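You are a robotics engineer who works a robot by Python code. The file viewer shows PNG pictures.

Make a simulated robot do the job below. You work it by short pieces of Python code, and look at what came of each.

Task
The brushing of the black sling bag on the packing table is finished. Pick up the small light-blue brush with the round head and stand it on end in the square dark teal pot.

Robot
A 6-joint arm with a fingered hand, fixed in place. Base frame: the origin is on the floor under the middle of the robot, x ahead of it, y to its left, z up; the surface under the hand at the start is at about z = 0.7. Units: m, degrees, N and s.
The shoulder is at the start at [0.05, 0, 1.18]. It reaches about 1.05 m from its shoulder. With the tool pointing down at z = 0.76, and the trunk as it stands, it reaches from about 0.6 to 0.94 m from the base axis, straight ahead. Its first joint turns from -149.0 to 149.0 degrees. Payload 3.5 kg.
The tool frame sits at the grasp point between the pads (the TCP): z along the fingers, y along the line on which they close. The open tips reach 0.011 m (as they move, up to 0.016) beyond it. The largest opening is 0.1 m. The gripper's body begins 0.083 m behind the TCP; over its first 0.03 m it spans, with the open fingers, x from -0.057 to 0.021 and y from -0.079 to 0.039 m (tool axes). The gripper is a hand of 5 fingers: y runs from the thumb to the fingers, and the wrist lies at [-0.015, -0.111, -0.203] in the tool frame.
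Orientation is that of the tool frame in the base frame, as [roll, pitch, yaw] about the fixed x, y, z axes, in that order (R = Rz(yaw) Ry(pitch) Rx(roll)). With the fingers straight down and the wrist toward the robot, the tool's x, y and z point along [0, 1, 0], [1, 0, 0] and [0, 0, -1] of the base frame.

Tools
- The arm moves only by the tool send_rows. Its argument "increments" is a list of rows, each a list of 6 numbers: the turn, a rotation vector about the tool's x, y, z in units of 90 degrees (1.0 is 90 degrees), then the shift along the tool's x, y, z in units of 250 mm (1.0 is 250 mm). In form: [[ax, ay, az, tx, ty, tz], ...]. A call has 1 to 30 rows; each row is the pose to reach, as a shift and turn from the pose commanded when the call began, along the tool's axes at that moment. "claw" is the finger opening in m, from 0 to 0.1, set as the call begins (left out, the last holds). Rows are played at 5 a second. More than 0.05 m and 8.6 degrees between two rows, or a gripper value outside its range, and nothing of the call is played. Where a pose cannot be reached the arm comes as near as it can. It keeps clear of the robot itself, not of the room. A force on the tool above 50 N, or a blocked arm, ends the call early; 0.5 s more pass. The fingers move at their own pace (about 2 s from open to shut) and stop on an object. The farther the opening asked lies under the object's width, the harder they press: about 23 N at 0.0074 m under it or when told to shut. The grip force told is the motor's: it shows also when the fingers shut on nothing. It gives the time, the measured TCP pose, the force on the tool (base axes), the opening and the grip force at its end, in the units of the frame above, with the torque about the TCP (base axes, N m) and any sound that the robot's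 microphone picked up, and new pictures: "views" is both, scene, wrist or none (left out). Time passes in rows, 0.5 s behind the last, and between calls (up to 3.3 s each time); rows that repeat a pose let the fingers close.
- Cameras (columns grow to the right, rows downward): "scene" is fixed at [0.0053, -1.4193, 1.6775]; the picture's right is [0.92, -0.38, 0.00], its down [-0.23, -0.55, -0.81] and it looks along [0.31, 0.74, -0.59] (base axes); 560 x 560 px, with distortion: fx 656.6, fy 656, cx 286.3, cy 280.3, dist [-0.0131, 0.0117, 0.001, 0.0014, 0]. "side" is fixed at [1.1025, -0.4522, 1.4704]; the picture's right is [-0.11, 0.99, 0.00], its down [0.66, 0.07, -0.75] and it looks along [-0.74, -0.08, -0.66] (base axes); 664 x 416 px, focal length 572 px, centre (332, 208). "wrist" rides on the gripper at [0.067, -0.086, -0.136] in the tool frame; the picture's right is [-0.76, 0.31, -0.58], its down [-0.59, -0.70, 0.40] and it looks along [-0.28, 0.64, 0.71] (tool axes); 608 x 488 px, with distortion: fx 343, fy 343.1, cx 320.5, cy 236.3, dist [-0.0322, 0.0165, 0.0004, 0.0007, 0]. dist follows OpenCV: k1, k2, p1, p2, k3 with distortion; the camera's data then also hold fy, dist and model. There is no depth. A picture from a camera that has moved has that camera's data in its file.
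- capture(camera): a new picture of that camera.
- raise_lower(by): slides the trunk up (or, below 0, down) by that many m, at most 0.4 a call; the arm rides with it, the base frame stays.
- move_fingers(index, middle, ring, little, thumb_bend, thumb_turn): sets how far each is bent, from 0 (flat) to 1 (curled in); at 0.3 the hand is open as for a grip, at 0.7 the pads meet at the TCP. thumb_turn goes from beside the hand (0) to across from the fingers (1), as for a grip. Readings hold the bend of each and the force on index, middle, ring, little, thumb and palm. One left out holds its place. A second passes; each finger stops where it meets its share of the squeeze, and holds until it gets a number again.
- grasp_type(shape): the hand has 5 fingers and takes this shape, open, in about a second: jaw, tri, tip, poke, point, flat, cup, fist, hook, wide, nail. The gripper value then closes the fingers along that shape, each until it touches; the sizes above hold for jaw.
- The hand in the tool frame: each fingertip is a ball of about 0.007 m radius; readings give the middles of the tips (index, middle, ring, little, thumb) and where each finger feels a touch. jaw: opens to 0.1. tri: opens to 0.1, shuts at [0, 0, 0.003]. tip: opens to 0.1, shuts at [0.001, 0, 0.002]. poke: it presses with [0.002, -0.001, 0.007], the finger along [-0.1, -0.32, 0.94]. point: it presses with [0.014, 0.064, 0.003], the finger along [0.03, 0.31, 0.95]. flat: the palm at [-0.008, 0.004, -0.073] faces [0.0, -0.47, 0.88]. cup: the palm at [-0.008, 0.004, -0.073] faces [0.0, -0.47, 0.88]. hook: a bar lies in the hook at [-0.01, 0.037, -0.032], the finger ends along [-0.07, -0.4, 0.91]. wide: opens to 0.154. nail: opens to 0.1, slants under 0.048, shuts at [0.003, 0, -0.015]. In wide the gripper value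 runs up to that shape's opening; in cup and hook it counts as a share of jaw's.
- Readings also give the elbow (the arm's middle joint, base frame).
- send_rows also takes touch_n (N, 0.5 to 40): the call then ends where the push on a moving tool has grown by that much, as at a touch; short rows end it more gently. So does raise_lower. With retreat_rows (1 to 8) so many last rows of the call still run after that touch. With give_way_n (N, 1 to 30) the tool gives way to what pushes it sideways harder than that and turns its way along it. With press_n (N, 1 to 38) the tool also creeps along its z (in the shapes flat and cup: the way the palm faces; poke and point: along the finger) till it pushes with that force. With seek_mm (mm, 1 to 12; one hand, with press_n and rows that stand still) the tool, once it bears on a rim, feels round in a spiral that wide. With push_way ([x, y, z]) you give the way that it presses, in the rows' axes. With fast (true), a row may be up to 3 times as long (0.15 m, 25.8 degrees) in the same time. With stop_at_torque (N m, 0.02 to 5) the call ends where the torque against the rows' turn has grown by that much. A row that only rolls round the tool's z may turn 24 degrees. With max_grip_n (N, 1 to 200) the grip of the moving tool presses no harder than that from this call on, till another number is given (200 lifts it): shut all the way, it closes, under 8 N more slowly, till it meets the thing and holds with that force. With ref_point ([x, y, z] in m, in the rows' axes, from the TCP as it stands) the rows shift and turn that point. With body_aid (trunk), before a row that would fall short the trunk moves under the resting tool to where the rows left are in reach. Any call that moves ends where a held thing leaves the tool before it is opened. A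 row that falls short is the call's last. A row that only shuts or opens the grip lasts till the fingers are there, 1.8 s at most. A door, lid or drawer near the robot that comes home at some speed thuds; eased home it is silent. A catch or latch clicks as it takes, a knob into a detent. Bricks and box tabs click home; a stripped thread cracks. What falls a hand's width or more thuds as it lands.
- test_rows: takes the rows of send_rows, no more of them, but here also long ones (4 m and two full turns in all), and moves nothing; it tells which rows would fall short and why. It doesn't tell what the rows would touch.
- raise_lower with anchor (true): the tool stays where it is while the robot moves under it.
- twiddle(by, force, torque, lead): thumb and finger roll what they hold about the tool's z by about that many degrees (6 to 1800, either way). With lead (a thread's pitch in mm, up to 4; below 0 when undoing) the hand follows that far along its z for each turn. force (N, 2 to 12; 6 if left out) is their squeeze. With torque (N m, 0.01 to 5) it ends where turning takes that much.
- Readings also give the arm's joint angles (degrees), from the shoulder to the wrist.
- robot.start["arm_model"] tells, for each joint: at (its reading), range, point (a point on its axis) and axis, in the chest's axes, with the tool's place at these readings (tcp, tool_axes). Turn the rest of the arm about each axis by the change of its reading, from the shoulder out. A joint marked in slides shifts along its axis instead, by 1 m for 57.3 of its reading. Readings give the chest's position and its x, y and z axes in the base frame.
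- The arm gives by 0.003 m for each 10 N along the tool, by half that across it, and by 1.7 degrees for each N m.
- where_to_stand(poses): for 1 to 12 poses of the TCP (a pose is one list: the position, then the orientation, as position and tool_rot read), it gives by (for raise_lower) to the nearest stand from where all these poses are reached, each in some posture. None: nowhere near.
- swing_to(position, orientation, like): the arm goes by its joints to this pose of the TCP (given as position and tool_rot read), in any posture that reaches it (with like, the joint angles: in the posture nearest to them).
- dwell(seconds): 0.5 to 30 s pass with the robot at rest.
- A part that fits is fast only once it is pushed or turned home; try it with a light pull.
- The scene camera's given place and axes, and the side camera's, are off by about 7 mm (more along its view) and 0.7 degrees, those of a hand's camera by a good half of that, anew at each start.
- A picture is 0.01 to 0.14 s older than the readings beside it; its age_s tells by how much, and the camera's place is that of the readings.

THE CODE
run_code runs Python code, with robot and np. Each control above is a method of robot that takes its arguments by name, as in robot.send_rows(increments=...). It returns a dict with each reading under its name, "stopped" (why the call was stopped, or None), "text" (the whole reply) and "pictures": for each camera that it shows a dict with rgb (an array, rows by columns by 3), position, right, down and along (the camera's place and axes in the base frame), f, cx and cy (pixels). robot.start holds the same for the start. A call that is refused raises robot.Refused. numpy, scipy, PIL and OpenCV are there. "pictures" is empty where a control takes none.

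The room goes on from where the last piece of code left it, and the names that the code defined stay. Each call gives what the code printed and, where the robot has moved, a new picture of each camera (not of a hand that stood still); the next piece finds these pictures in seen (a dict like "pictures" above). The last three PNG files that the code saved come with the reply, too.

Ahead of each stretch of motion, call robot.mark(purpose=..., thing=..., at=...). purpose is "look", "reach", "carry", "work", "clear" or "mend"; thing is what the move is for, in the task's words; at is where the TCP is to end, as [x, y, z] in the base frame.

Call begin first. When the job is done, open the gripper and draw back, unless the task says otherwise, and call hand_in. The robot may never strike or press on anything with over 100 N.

Request:
begin()

```text
The code runs in /workdir/runs/start0.
clock: 0.0
position: [0.1677, -0.5098, 0.9973]
tool_rot: [180.0, 0.0, 90.0]
force: [0.3, 0.0, -0.3]
ft_torque: [-0.02, -0.02, 0.02]
gripper_width: 0.1
grip_force: 0.0
shape: jaw
bend: [0.3, 0.3, 0.3, 0.3, 0.3, 0.98]
finger forces: [0.0, 0.0, 0.1, 0.0, 0.0, 0.1]
fingertips: [[0.0059, 0.0552, -0.0004], [-0.011, 0.0576, 0.0033], [-0.0281, 0.0569, 0.0002], [-0.0426, 0.0528, -0.0213], [0.0002, -0.0584, 0.0031]]
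joint angles: [89.1, 92.3, 0.0, 2.6, 37.0, -91.3, -87.9]
elbow: [0.0564, -0.4233, 1.1952]
trunk travel left (down, up): [-0.675, 0.035]
chest position: [-0.0019, 0.0002, 1.1779]
chest axes: [[1.0, 0.0, 0.0018], [0.0, 1.0, 0.0005], [-0.0018, -0.0005, 1.0]]
at 0 s; pictures: scene, wrist, side
```

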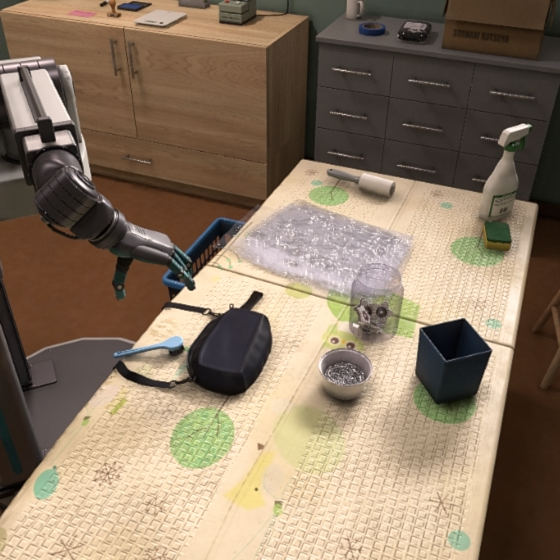

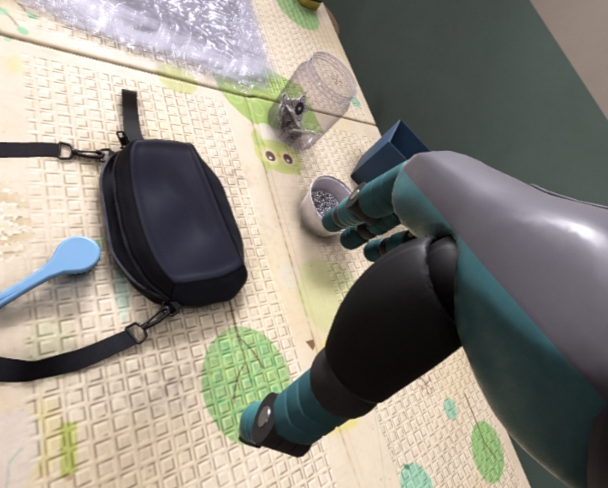

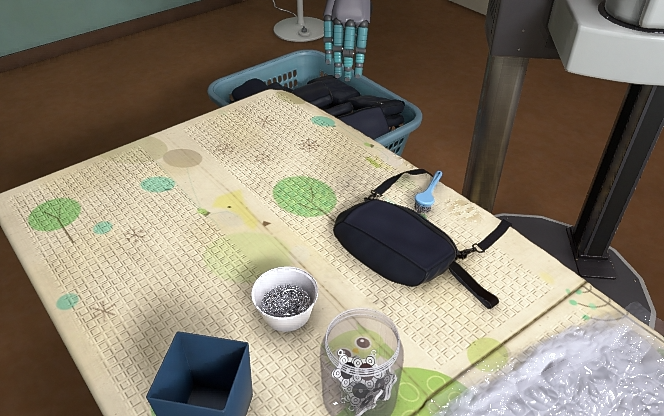

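```python
from PIL import Image
import cv2, json
S=robot.start
print(S.keys())
for k,v in S['pictures'].items():
    print(k,{a:(b if a!='rgb' else b.shape) for a,b in v.items()})
print(S['arm_model'])
def crop(p,box,s,name):
    im=Image.fromarray(p['rgb']).crop(box); im=im.resize((im.width*s,im.height*s),Image.BICUBIC); im.save(name)
P0=S['pictures']
crop(P0['scene'],(100,290,220,410),8,'a.png')
crop(P0['side'],(380,150,480,250),9,'b.png')
crop(P0['wrist'],(0,200,160,360),6,'c.png')
```

```text
dict_keys(['stopped', 'text', 'clock', 'position', 'tool_rot', 'force', 'ft_torque', 'gripper_width', 'grip_force', 'shape', 'bend', 'finger forces', 'fingertips', 'joint angles', 'elbow', 'trunk travel left (down, up)', 'chest position', 'chest axes', 'pictures', 'arm_model'])
scene {'position': array([ 0.0053, -1.4193,  1.6775]), 'right': array([ 0.9244, -0.3814,  0.    ]), 'down': array([-0.2261, -0.548 , -0.8054]), 'along': array([ 0.3072,  0.7445, -0.5928]), 'f': 656.6, 'cx': 286.3, 'cy': 280.3, 'fy': 656.0, 'dist': array([-0.0131,  0.0117,  0.001 ,  0.0014,  0.    ]), 'model': 'radial', 'age_s': 0.046, 'rgb': (560, 560, 3)}
wrist {'position': array([ 0.0804, -0.4416,  1.1327]), 'right': array([ 0.3061, -0.758 ,  0.576 ]), 'down': array([-0.7031, -0.5879, -0.4001]), 'along': array([ 0.6419, -0.2825, -0.7129]), 'f': 343.0, 'cx': 320.5, 'cy': 236.3, 'fy': 343.1, 'dist': array([-0.0322,  0.0165,  0.0004,  0.0007,  0.    ]), 'model': 'radial', 'age_s': 0.028, 'rgb': (488, 608, 3)}
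side {'position': array([ 1.1025, -0.4522,  1.4704]), 'right': array([-0.1121,  0.9937,  0.    ]), 'down': array([ 0.6592,  0.0743, -0.7483]), 'along': array([-0.7436, -0.0838, -0.6633]), 'f': 571.5, 'cx': 332.0, 'cy': 208.0, 'age_s': 0.049, 'rgb': (416, 664, 3)}
{'at': [89.12, 92.26, 0.0, 2.58, 36.96, -91.27, -87.93], 'range': [[-147.0, 147.0], [38.0, 138.0], [0.0, 0.0], [0.0, 19.0], [-164.0, 164.0], [-115.0, 115.0], [-172.0, 172.0]], 'point': [[0.0519, 0.0005, -0.1298], [0.0521, 0.0006, 0.0002], [0.0577, -0.3591, 0.0146], [0.0587, -0.424, 0.0172], [0.0587, -0.424, 0.0172], [0.0602, -0.5239, 0.0212], [0.0992, -0.5239, -0.0308]], 'axis': [[-0.0018, -0.0005, -1.0], [-0.9999, -0.0154, 0.0018], [0.0, 0.0, 0.0], [0.0155, -0.9991, 0.04], [0.0155, -0.9991, 0.04], [-0.7997, -0.0363, -0.5993], [0.5997, -0.0005, -0.8002]], 'slides': [False, False, False, True, False, False, False], 'tcp': [0.1709, -0.509, -0.1821], 'tool_axes': [[0.0001, 1.0, -0.0005], [1.0, -0.0001, -0.0026], [-0.0026, -0.0005, -1.0]]}
at 0 s; pictures: a.png, b.png, c.png
```

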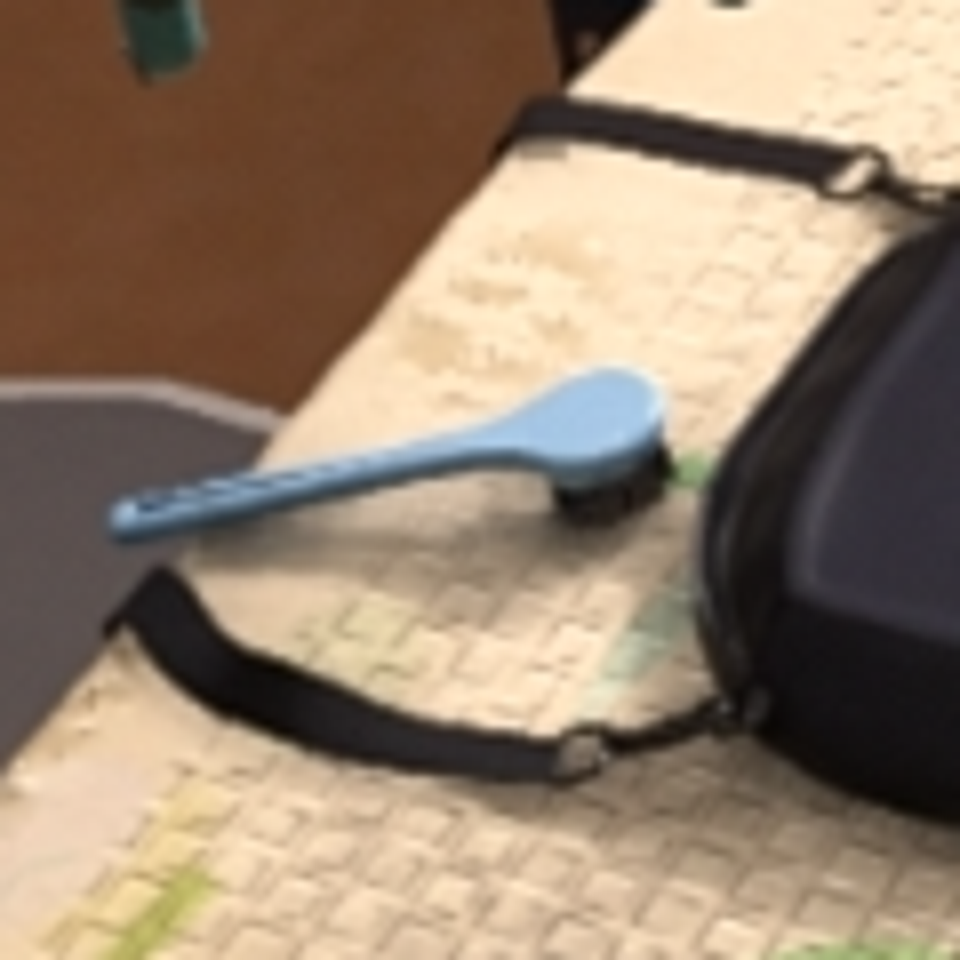

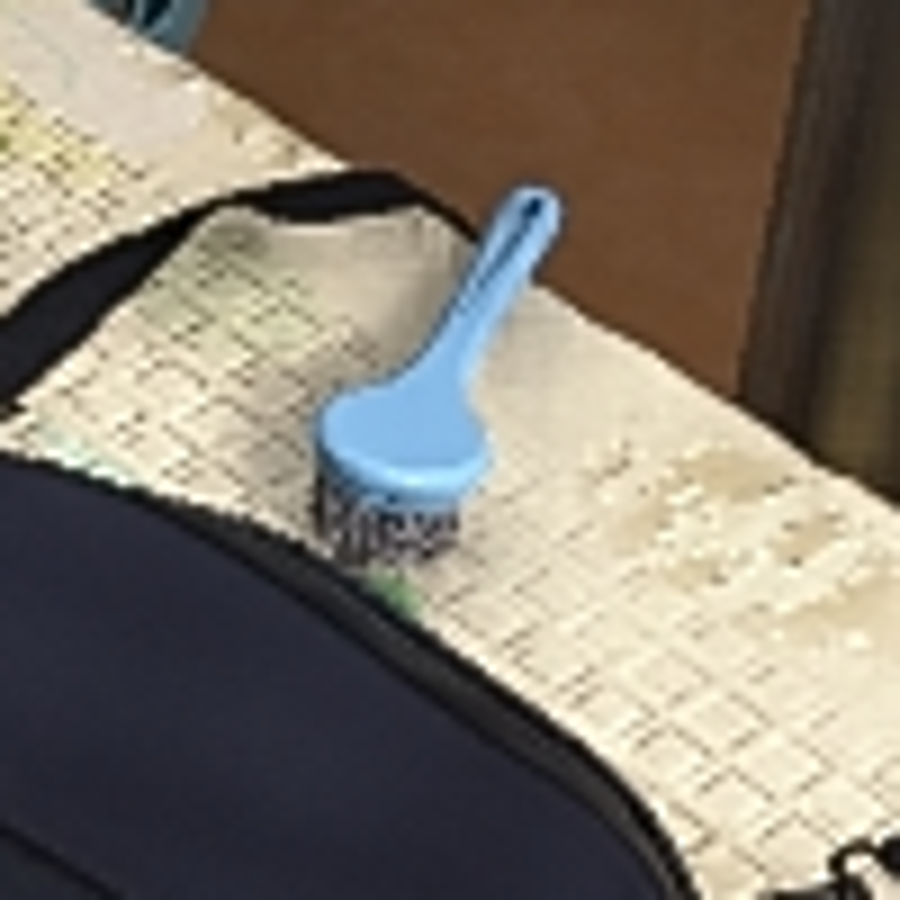

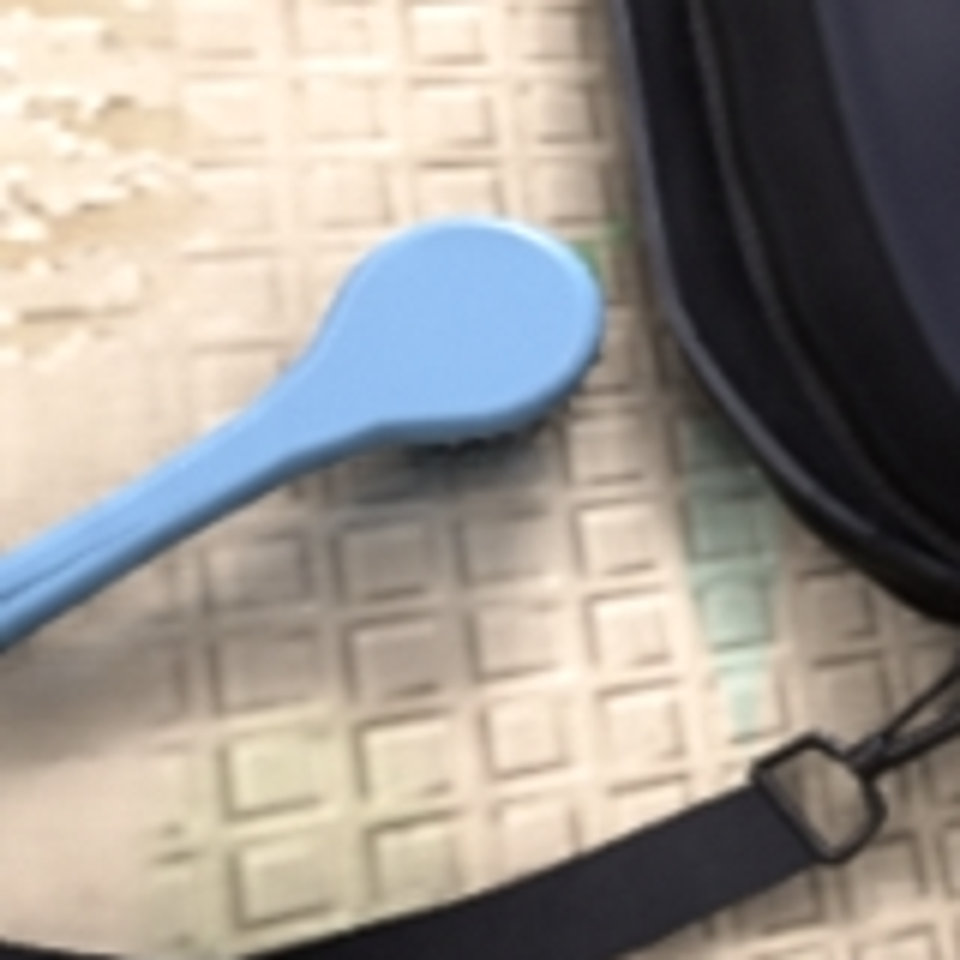

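```python
from scipy.spatial.transform import Rotation as Rot
from scipy.optimize import least_squares
np.set_printoptions(precision=4,suppress=True,linewidth=160)
def KD(p):
    K=np.array([[p['f'],0,p['cx']],[0,p.get('fy',p['f']),p['cy']],[0,0,1.]])
    return K,np.array(p.get('dist',np.zeros(5)),float)
def CR(p): return np.array([p['right'],p['down'],p['along']]).T
def ray(p,uv):
    K,D=KD(p); x=cv2.undistortPoints(np.array([[uv]],float),K,D)[0,0]
    d=CR(p)@np.array([x[0],x[1],1]); return np.array(p['position']),d/np.linalg.norm(d)
def proj(p,X):
    K,D=KD(p); X=np.atleast_2d(X); Y=(X-p['position'])@CR(p)
    return cv2.projectPoints(Y.reshape(-1,1,3).astype(float),np.zeros(3),np.zeros(3),K,D)[0].reshape(-1,2)
def tri(*obs):
    A=np.zeros((3,3));b=np.zeros(3)
    for p,uv in obs:
        o,d=ray(p,uv);M=np.eye(3)-np.outer(d,d);A+=M;b+=M@o
    X=np.linalg.solve(A,b)
    return X,[np.round(proj(p,X)[0]-uv,1) for p,uv in obs]
def onz(p,uv,z):
    o,d=ray(p,uv);return o+d*(z-o[2])/d[2]
sc,sd,wr=P0['scene'],P0['side'],P0['wrist']
print('head',tri((sc,(100+595/8-.5,290+415/8-.5)),(sd,(380+403/9-.5,150+428/9-.5)),(wr,(462/6-.5,200+315/6-.5))))
print('tip',tri((sc,(100+118/8-.5,290+515/8-.5)),(sd,(380+538/9-.5,150+190/9-.5))))
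crop(sc,(400,300,520,420),8,'a.png')
crop(sd,(135,316,275,416),7,'b.png')
crop(wr,(240,40,440,240),5,'c.png')
```

```text
head (array([ 0.2035, -0.3586,  0.7318]), [array([9.5, 1.9]), array([ 4. , -5.4]), array([-9.6,  9.2])])
tip (array([ 0.0675, -0.3183,  0.6986]), [array([4.7, 5.4]), array([ 4.8, -5.3])])
at 0 s; pictures: a.png, b.png, c.png
```

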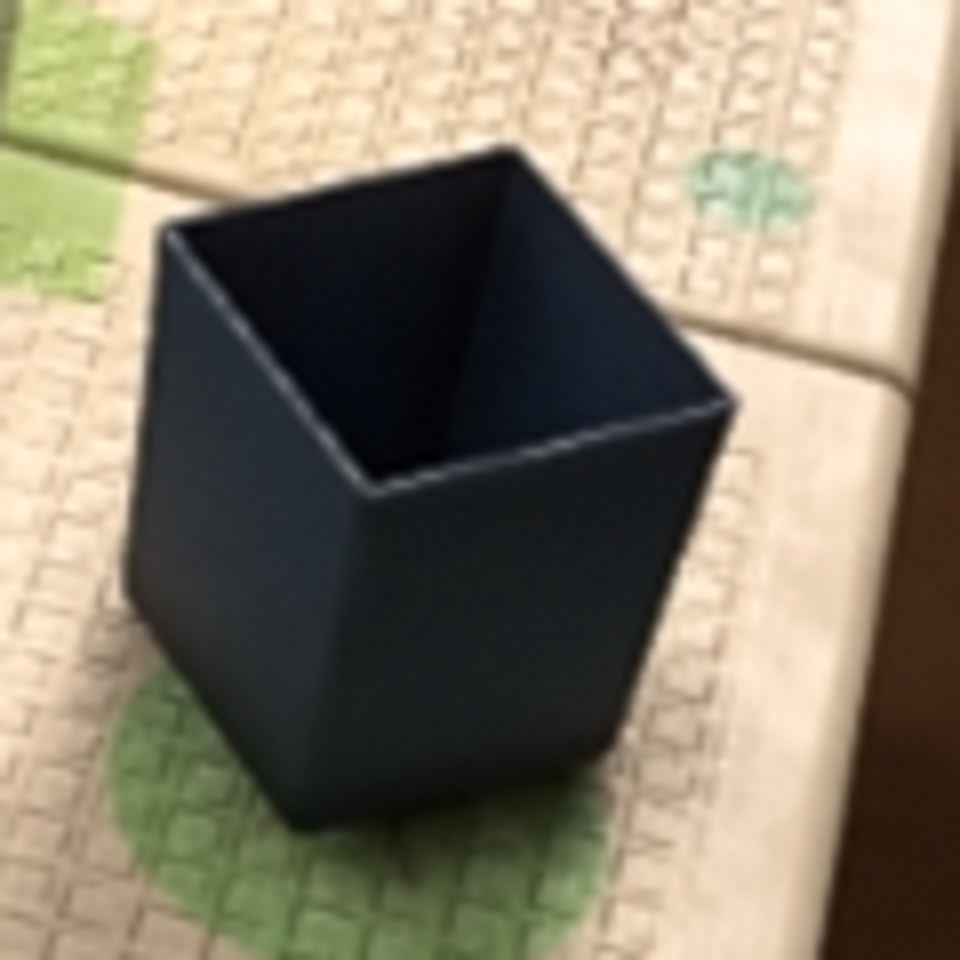

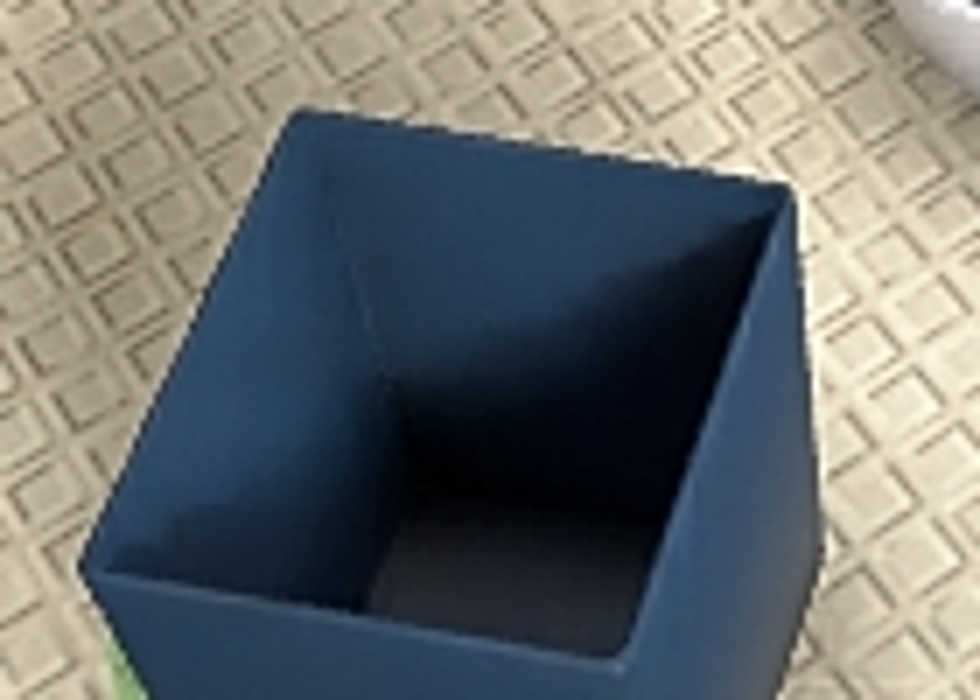

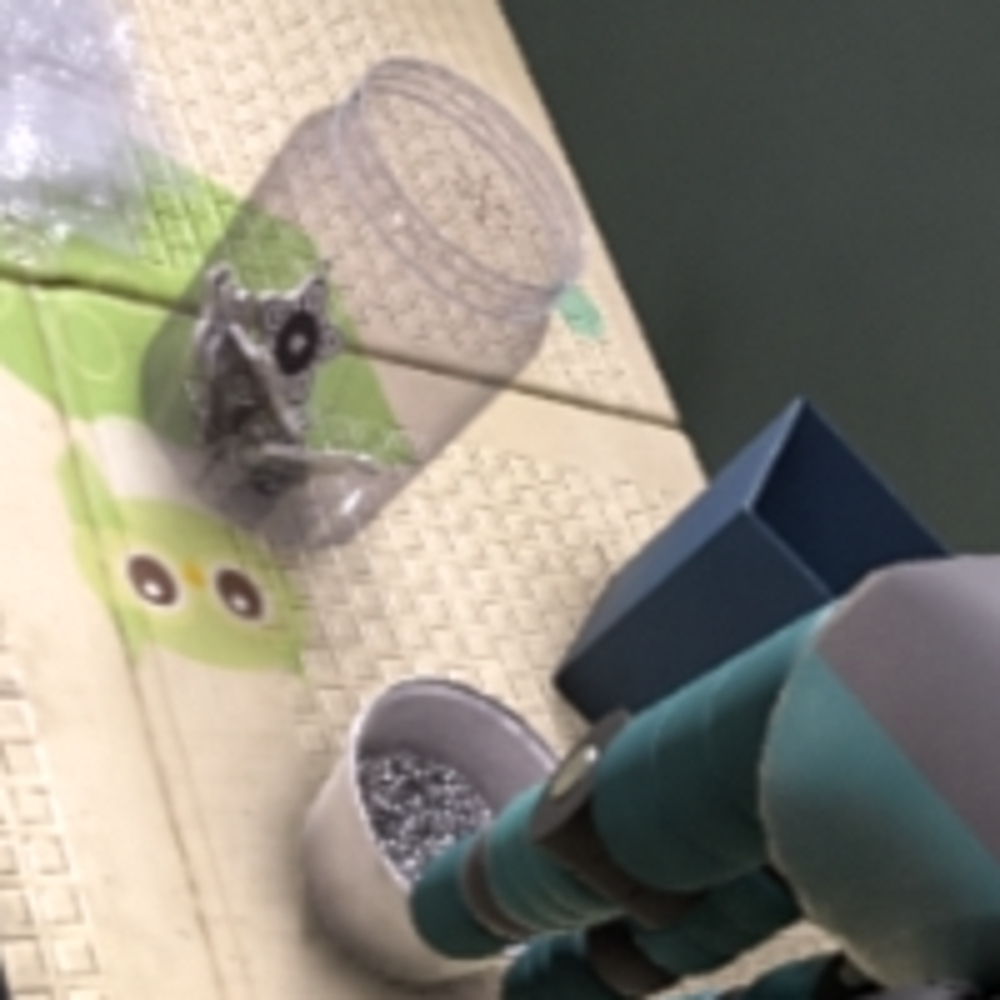

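```python
def rect(p,z,x0=-0.15,x1=0.95,y0=-1.05,y1=0.05,res=0.001):
    xs=np.arange(x0,x1,res); ys=np.arange(y1,y0,-res)
    X,Y=np.meshgrid(xs,ys)
    W=np.stack([X.ravel(),Y.ravel(),np.full(X.size,z)],1)
    Yc=(W-p['position'])@CR(p)
    x=Yc[:,0]/Yc[:,2];y=Yc[:,1]/Yc[:,2]
    K,D=KD(p);r2=x*x+y*y;k=1+D[0]*r2+D[1]*r2*r2
    xd=x*k+2*D[2]*x*y+D[3]*(r2+2*x*x);yd=y*k+D[2]*(r2+2*y*y)+2*D[3]*x*y
    u=K[0,0]*xd+K[0,2];v=K[1,1]*yd+K[1,2]
    u[Yc[:,2]<0.02]=-1
    return cv2.remap(p['rgb'],u.reshape(X.shape).astype('f4'),v.reshape(X.shape).astype('f4'),cv2.INTER_CUBIC)
for n,p in zip('abc',(sc,sd,wr)): Image.fromarray(rect(p,0.70)).save(n+'.png')
```

```text
at 0 s; pictures: a.png, b.png, c.png
```

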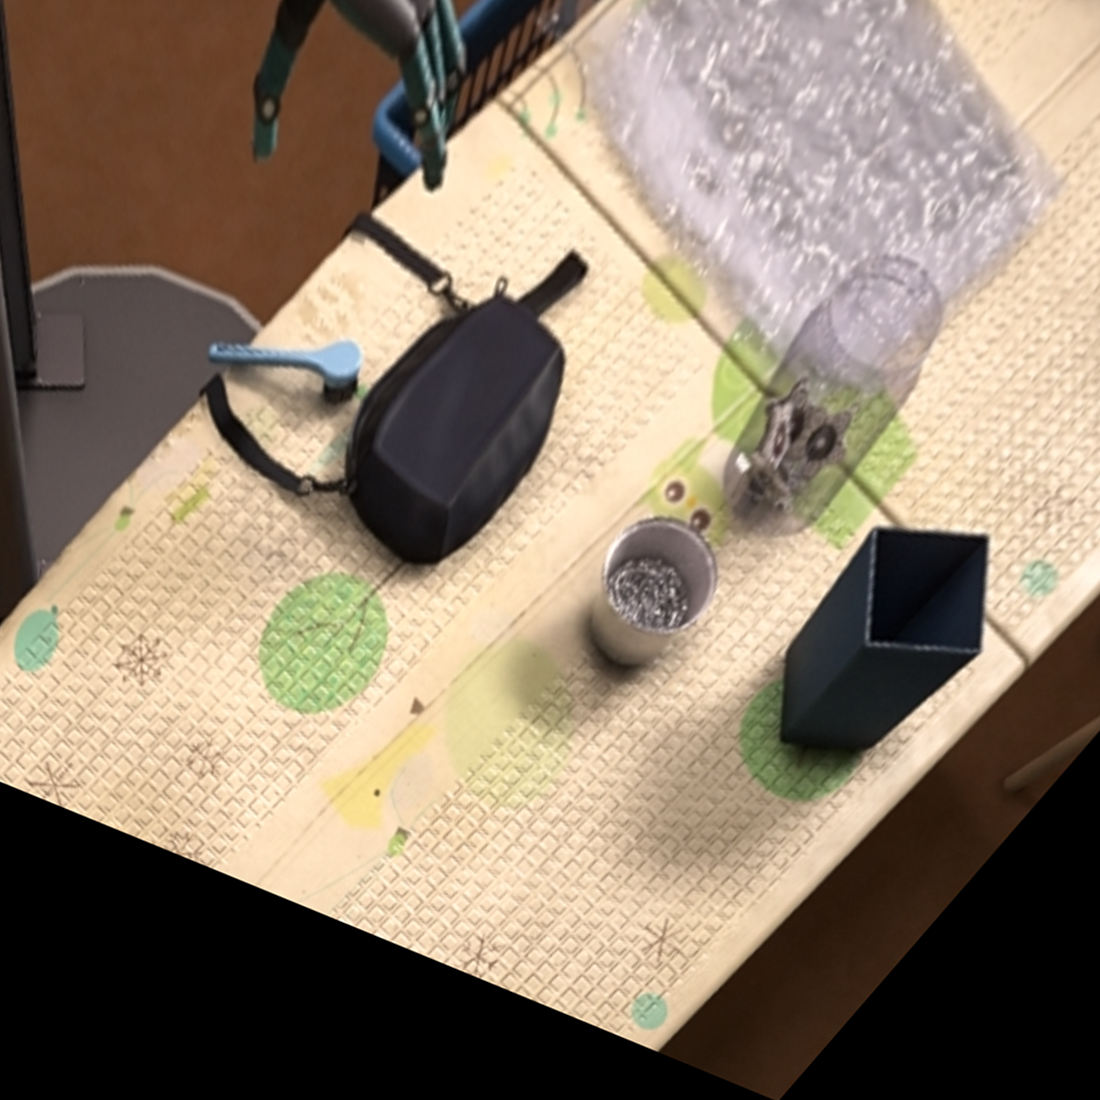

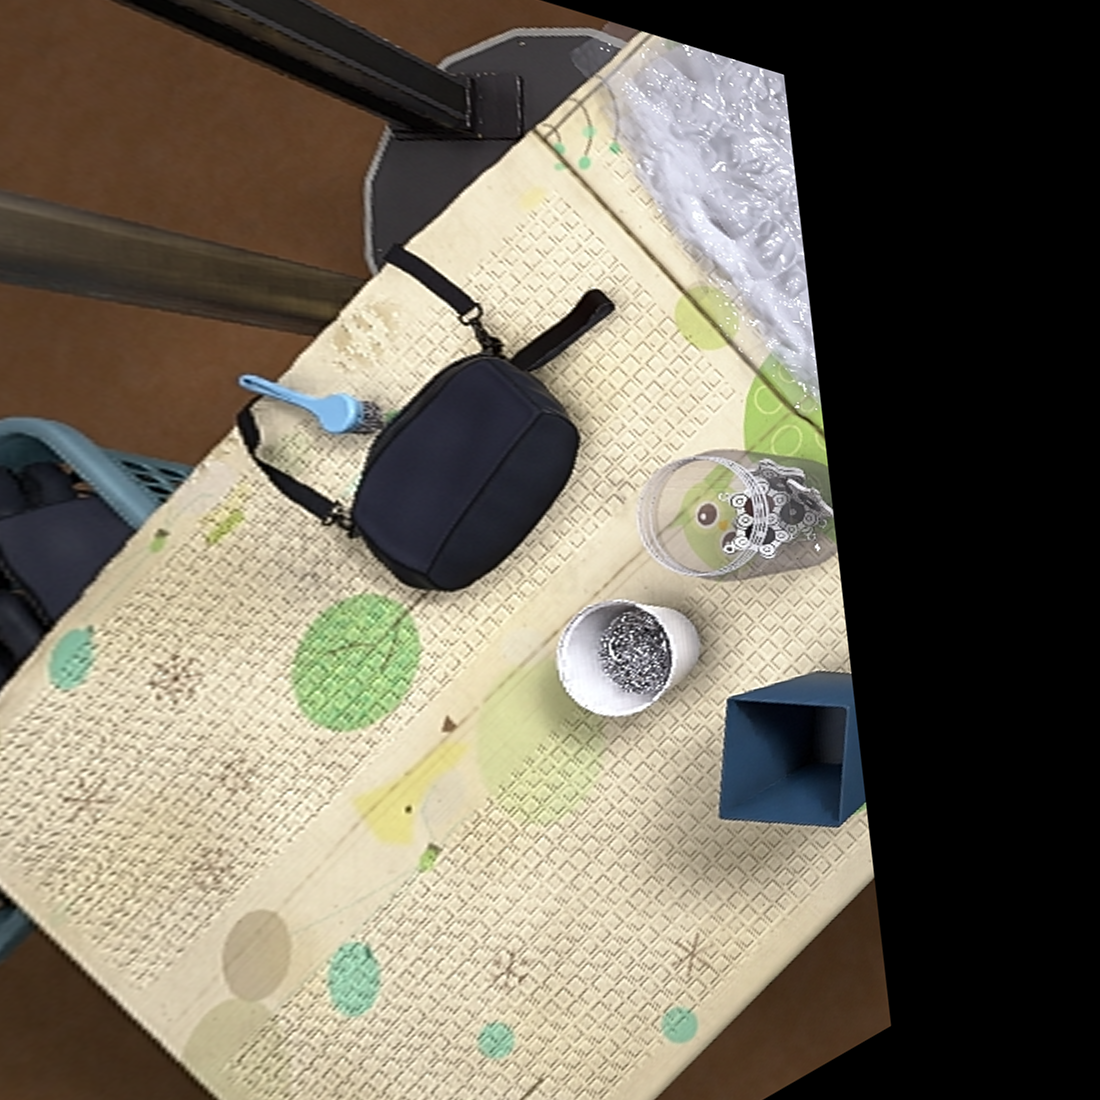

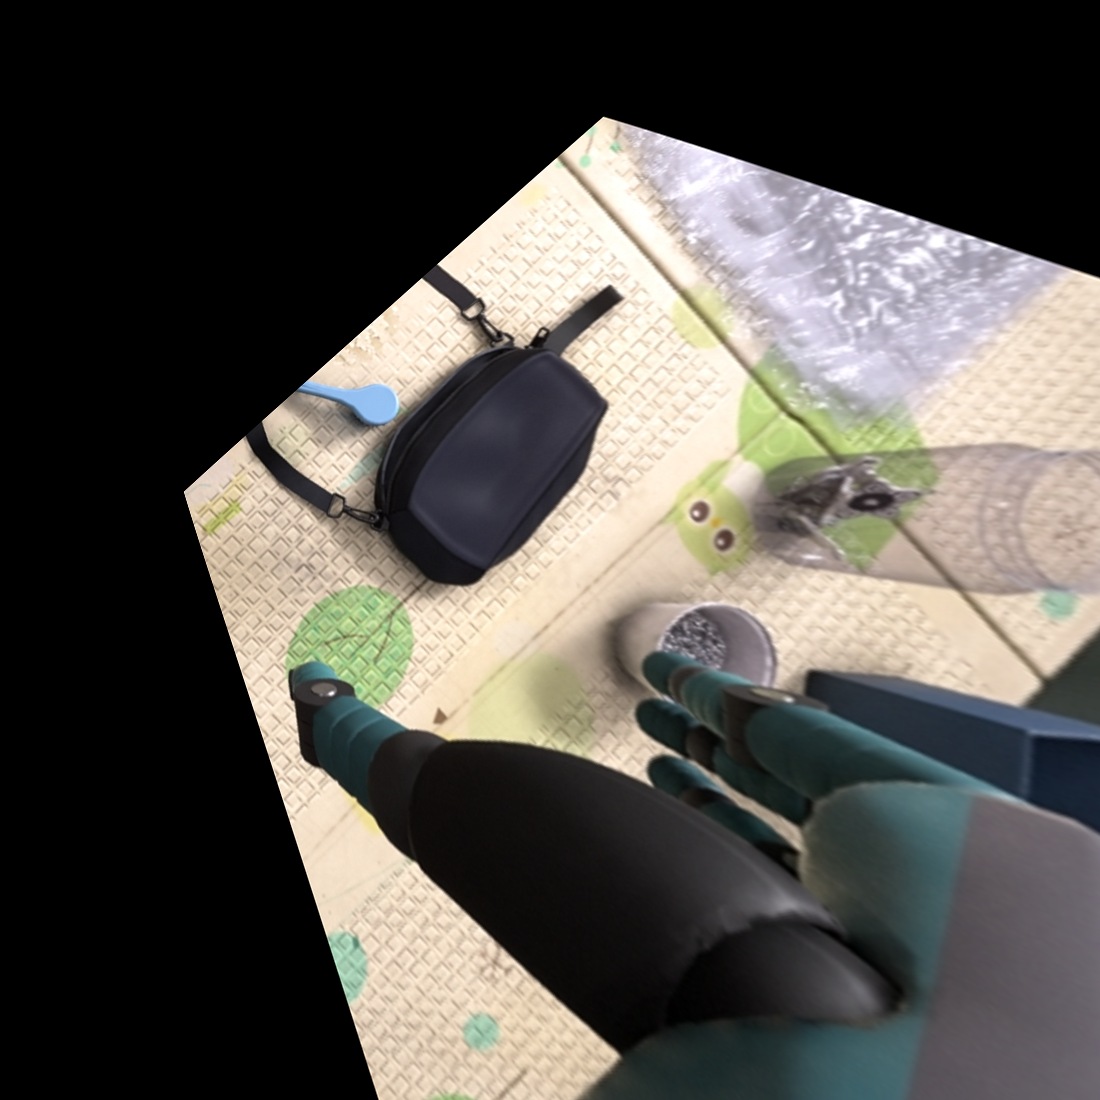

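```python
def pose(r): return np.array(r['position'],float),Rot.from_euler('xyz',r['tool_rot'],degrees=True).as_matrix()
p0,R0=pose(S)
tips=p0+np.array(S['fingertips'])@R0.T
def cropm(p,box,s,name,pts=None,lines=None):
    im=np.array(Image.fromarray(p['rgb']).crop(box).resize(((box[2]-box[0])*s,(box[3]-box[1])*s),Image.BICUBIC))
    f=lambda u:(int(round((u[0]-box[0]+.5)*s)),int(round((u[1]-box[1]+.5)*s)))
    if pts is not None:
        for u in proj(p,pts): cv2.circle(im,f(u),4,(255,0,0),-1)
    for L in (lines or []):
        U=proj(p,L)
        for a,b in zip(U[:-1],U[1:]): cv2.line(im,f(a),f(b),(255,255,0),1)
    Image.fromarray(im).save(name)
cropm(sc,(100,220,210,320),9,'a.png',tips)
cropm(sd,(300,0,400,100),9,'b.png',tips)
cropm(wr,(220,180,420,470),4,'c.png',tips)
print(proj(sc,tips),proj(sd,tips),proj(wr,tips))
```

```text
[[201.9704 278.416 ]
 [206.2312 285.1171]
 [208.5987 289.2715]
 [207.8879 284.4501]
 [138.7285 296.974 ]] [[359.7704  72.789 ]
 [349.6997  74.8945]
 [339.7766  72.5029]
 [331.587   59.3179]
 [361.2972  44.7098]] [[342.3545 220.3406]
 [359.7073 236.5841]
 [382.3111 251.3227]
 [423.81   257.072 ]
 [272.2745 423.4529]]
at 0 s; pictures: a.png, b.png, c.png
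```

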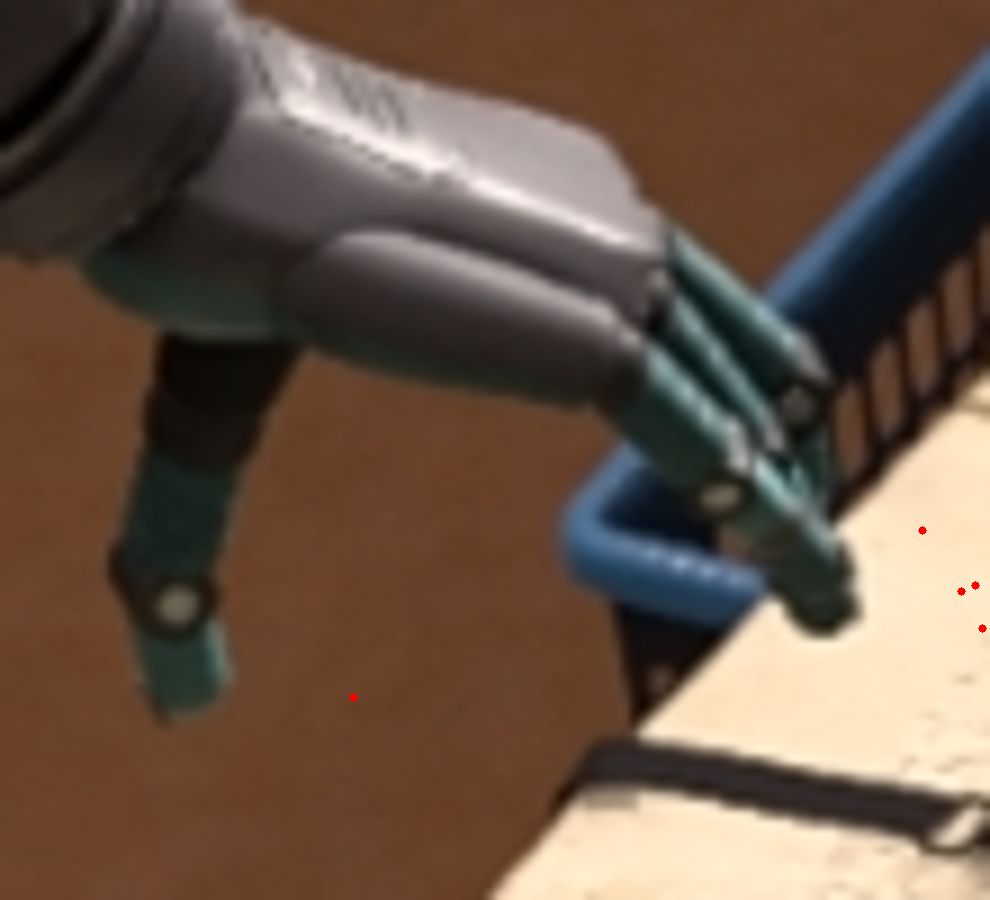

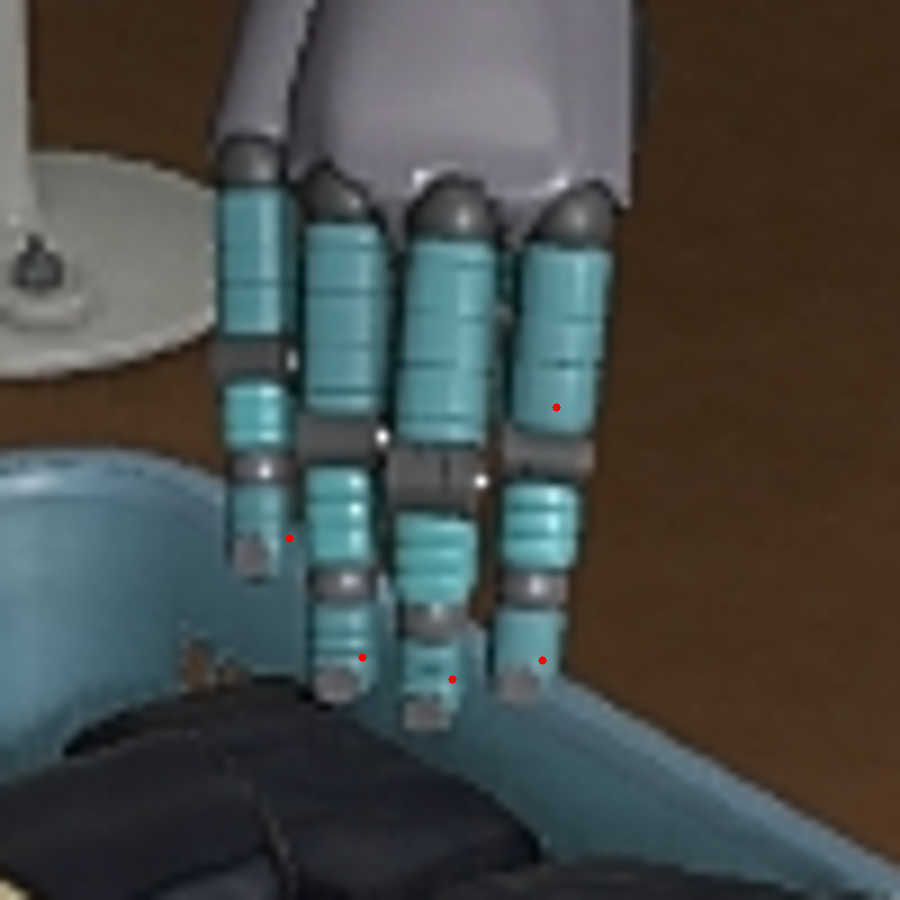

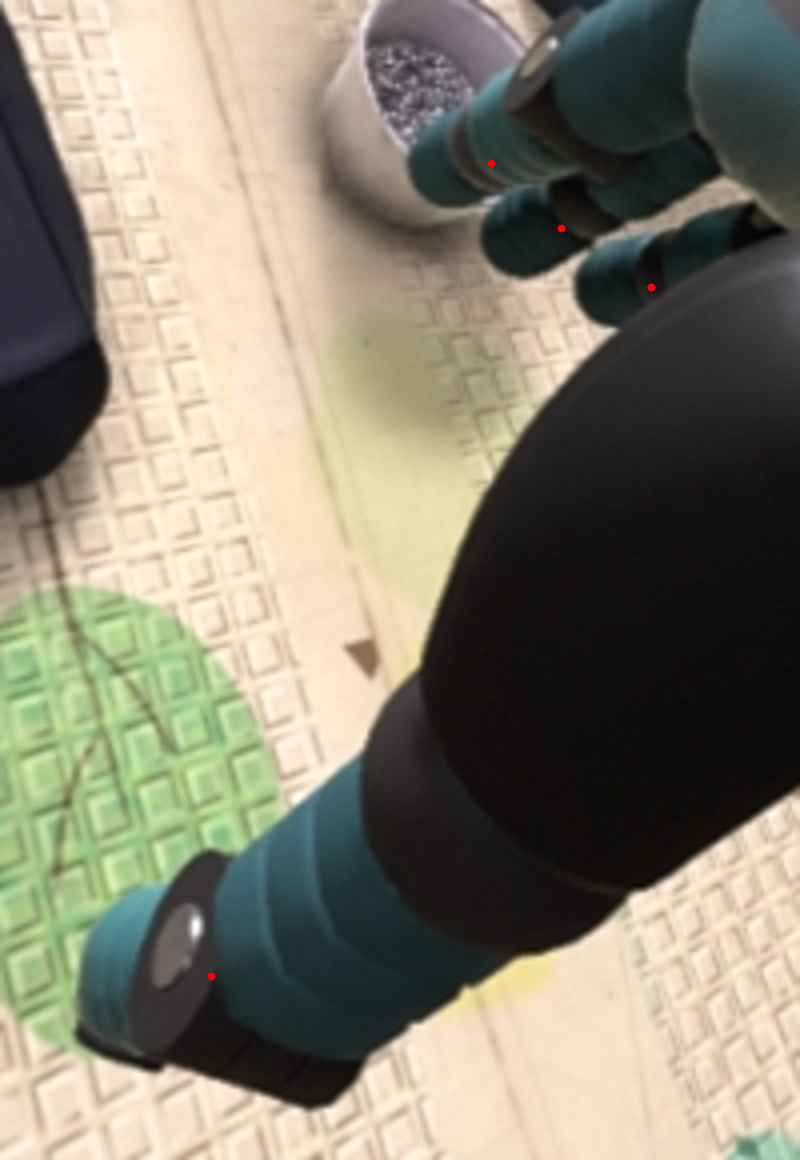

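```python
def unrect(p,xy,z=0.70): return proj(p,[-0.15+xy[0]*.001,0.05-xy[1]*.001,z])[0]
RI={k:rect(P0[k],0.70) for k in P0}
def hp(im):
    g=im.astype('f4'); g=cv2.GaussianBlur(g,(0,0),1.5); return g-cv2.GaussianBlur(g,(0,0),14)
H={k:hp(v) for k,v in RI.items()}
marks=[dict(scene=(417,706),side=(448,724),wrist=(440,716)),
dict(scene=(377,792),side=(408,809)),dict(scene=(675,490),side=(708,515),wrist=(699,511)),
dict(scene=(701,520),wrist=(724,540)),dict(scene=(649,1011),side=(679,1025)),dict(side=(496,1040),wrist=(481,1030)),
dict(scene=(1039,577),wrist=(1057,603)),dict(scene=(551,131),side=(585,163),wrist=(585,160)),dict(scene=(580,116),side=(615,148),wrist=(615,147)),
dict(scene=(662,939),side=(693,954)),dict(scene=(141,659),side=(175,677)),dict(scene=(124,518),side=(158,541)),
dict(scene=(370,596),side=(404,618),wrist=(397,610)),dict(scene=(397,843),side=(428,858)),dict(scene=(36,640),side=(71,658)),
dict(scene=(192,503),side=(225,524),wrist=(224,515))]
tab=[]
for m in marks:
    ks=list(m); ref='side' if 'side' in m else 'wrist'; w=16
    x,y=m[ref]; T=H[ref][y-w:y+w+1,x-w:x+w+1]; o={ref:unrect(P0[ref],(x,y))}; s=''
    for k in ks:
        if k==ref: continue
        a,b=m[k]; q=4; r=cv2.matchTemplate(H[k][b-w-q:b+w+q+1,a-w-q:a+w+q+1],T,cv2.TM_CCOEFF_NORMED)
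        j,i=np.unravel_index(r.argmax(),r.shape); s+=f' {k} {i-q},{j-q} {r.max():.2f}'
        if r.max()>.6 and 0<i<2*q and 0<j<2*q:
            di=.5*(r[j,i-1]-r[j,i+1])/(r[j,i-1]-2*r[j,i]+r[j,i+1]); dj=.5*(r[j-1,i]-r[j+1,i])/(r[j-1,i]-2*r[j,i]+r[j+1,i])
            a,b=a+i-q+di,b+j-q+dj
        o[k]=unrect(P0[k],(a,b))
    print(m[ref],s); tab.append(o)
c=lambda box,s,x,y:np.array([box[0]+x/s-.5,box[1]+y/s-.5])
B1,B2,B3=(400,300),(135,316),(240,40)
free={'potNW':dict(scene=c(B1,8,168,228),side=c(B2,7,790,190),wrist=c(B3,5,750,510)),
'potNE':dict(scene=c(B1,8,512,149),side=c(B2,7,622,668),wrist=c(B3,5,802,400)),
'potSE':dict(scene=c(B1,8,735,402),side=c(B2,7,85,572)),
'potSW':dict(scene=c(B1,8,370,492),side=c(B2,7,298,114)),
'head':dict(scene=c((100,290),8,595,415),side=c((380,150),9,403,428),wrist=c((0,200),6,462,315)),
'hole':dict(scene=c((100,290),8,140,505),side=c((380,150),9,535,205))}
known=[('scene',tips[4],c((100,220),9,185,675),1.5),('scene',tips[2],c((100,220),9,822,600),1.5),
('side',tips[0],c((300,0),9,525,668),1.2),('side',tips[1],c((300,0),9,430,692),1.2),('side',tips[2],c((300,0),9,340,668),1.2),('side',tips[3],c((300,0),9,254,540),1.2),
('wrist',tips[0],c((220,180),4,447,165),2.5),('wrist',tips[1],c((220,180),4,522,233),2.5),('wrist',tips[2],c((220,180),4,614,285),2.5),('wrist',tips[4],c((220,180),4,140,985),5)]
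def adj(p,d):
    q=dict(p); C=CR(p); C2=C@Rot.from_rotvec(d[3:6]).as_matrix()
    q['position']=np.array(p['position'])+C@d[:3]; q['right'],q['down'],q['along']=C2.T; return q
names=['scene','side','wrist']
def unpack(x):
    cams={k:adj(P0[k],x[6*i:6*i+6]) for i,k in enumerate(names)}
    return cams,x[18],x[19:19+2*len(tab)].reshape(-1,2),x[19+2*len(tab):].reshape(-1,3)
def res(x):
    cams,z,T,F=unpack(x); r=[]
    for i,k in enumerate(names):
        f=.6 if k=='wrist' else 1
        r+=list(x[6*i:6*i+3]/(np.array([.007,.007,.012])*f))+list(x[6*i+3:6*i+6]/np.radians(.7*f))
    for o,t in zip(tab,T):
        for k,u in o.items(): r+=list((proj(cams[k],[t[0],t[1],z])[0]-u)/.5)
    for o,X in zip(free.values(),F):
        for k,u in o.items(): r+=list((proj(cams[k],X)[0]-u)/.8)
    for k,X,u,s in known: r+=list((proj(cams[k],X)[0]-u)/s)
    return np.array(r)
x0=np.r_[np.zeros(18),.7,np.ravel([onz(P0[list(o)[0]],list(o.values())[0],.7)[:2] for o in tab]),np.ravel([tri(*[(P0[k],u) for k,u in o.items()])[0] for o in free.values()])]
sol=least_squares(res,x0,loss='soft_l1',x_scale=.01)
cams,zt,T,F=unpack(sol.x); D={k:sol.x[6*i:6*i+6] for i,k in enumerate(names)}
for k in names: print(k,D[k][:3]*1000,np.degrees(D[k][3:]))
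cov=np.linalg.inv(sol.jac.T@sol.jac); sg=np.sqrt(np.diag(cov))
print('table z',zt,sg[18]); 
for k,X,s in zip(free,F,sg[19+2*len(tab):].reshape(-1,3)): print(k,X,s)
print(np.round(res(sol.x),1))
```

```text
(448, 724)  scene -1,0 0.99 wrist -1,-1 0.84
(408, 809)  scene 0,0 0.98
(708, 515)  scene 1,2 0.94 wrist 2,1 0.96
(724, 540)  scene -1,0 0.94
(679, 1025)  scene 0,0 0.92
(496, 1040)  wrist 0,1 0.93
(1057, 603)  scene -2,2 0.64
(585, 163)  scene 0,2 0.94 wrist 1,4 0.81
(615, 148)  scene 2,-1 0.91 wrist 1,1 0.61
(693, 954)  scene 1,0 0.96
(175, 677)  scene 0,0 0.86
(158, 541)  scene -1,1 0.99
(404, 618)  scene 2,1 0.95 wrist 1,0 0.96
(428, 858)  scene 0,-1 0.98
(71, 658)  scene 0,-1 0.90
(225, 524)  scene -1,-2 0.96 wrist -1,-1 0.87
scene [ 0.1497 -1.2418  6.6667] [-0.3046  1.4876  0.014 ]
side [-1.4461 -3.0191 -1.0853] [-0.0957  0.2239  0.5143]
wrist [ 6.5323  0.5139 -0.4021] [ 0.2018 -0.1063 -0.2549]
table z 0.6998123944266218 0.0024879648665669615
potNW [ 0.66   -0.618   0.8245] [0.0038 0.0025 0.0021]
potNE [ 0.7595 -0.6256  0.8231] [0.0045 0.0028 0.0022]
potSE [ 0.7516 -0.7253  0.8238] [0.0045 0.0032 0.0023]
potSW [ 0.6519 -0.7175  0.8243] [0.0039 0.0029 0.0023]
head [ 0.2195 -0.3622  0.7291] [0.0016 0.0017 0.0028]
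hole [ 0.1036 -0.3266  0.7057] [0.0023 0.0025 0.0032]
[ 0.  -0.2  0.6 -0.4  2.1  0.  -0.2 -0.4 -0.1 -0.1  0.3  0.7  1.6  0.1 -0.1  0.5 -0.3 -0.6  0.4  0.1 -0.  -0.5  0.7  0.3  0.   0.1 -0.   0.   0.2 -0.1  0.1
  0.1  0.2  0.  -0.1 -0.   0.1  0.1  0.1  0.1  0.   0.1 -0.1 -0.1 -0.1 -0.   0.  -0.2 -0.   0.2  1.  -0.4 -0.5 -0.9  0.5  0.5 -1.1  0.4  0.8  0.8 -0.6 -0.6
 -0.1 -0.1 -0.  -0.1 -0.2  0.  -0.1 -0.1 -0.   0.  -0.  -0.  -0.2  0.1  0.   0.3 -0.2 -0.1  0.1 -0.1  0.1  0.   0.   0.  -0.   0.  -0.3  0.2  0.2  0.2 -0.2
 -0.  -0.5 -0.4 -0.7  0.1 -0.4 -0.1  0.2  0.   0.1 -0.1 -0.   0.1  0.1  0.   0.1 -0.  -0.1 -0.  -0.1  0.  -0.7 -0.5  0.5  0.4  0.4  0.2  0.2  0.3  0.2 -0.3
 -0.2 -0.  -0.1  0.3 -0.6 -0.2 -0.1 -0.6 -0.1 -0.3  1.   0.6  0.4  0.  -0.1 -0.3 -0.2  0.5  0.3 -0.6]
at 0 s; pictures: none, as the robot has not moved
```

```python
sc,sd,wr=cams['scene'],cams['side'],cams['wrist']
for n,p in zip('abc',(sc,sd,wr)):
    im=rect(p,0.70,0.02,0.32,-0.5,-0.2,0.0003).copy()
    for x in np.arange(0.05,0.32,.05): 
        cv2.line(im,(int((x-.02)/.0003),0),(int((x-.02)/.0003),1000),(255,0,0),1); cv2.putText(im,f'{x:.2f}',(int((x-.02)/.0003),15),0,.5,(255,0,0))
    for y in np.arange(-0.45,-0.2,.05): 
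        cv2.line(im,(0,int((-.2-y)/.0003)),(1000,int((-.2-y)/.0003)),(255,0,0),1); cv2.putText(im,f'{y:.2f}',(0,int((-.2-y)/.0003)),0,.5,(255,0,0))
    Image.fromarray(im).save(n+'.png')
```

```text
at 0 s; pictures: a.png, b.png, c.png
```

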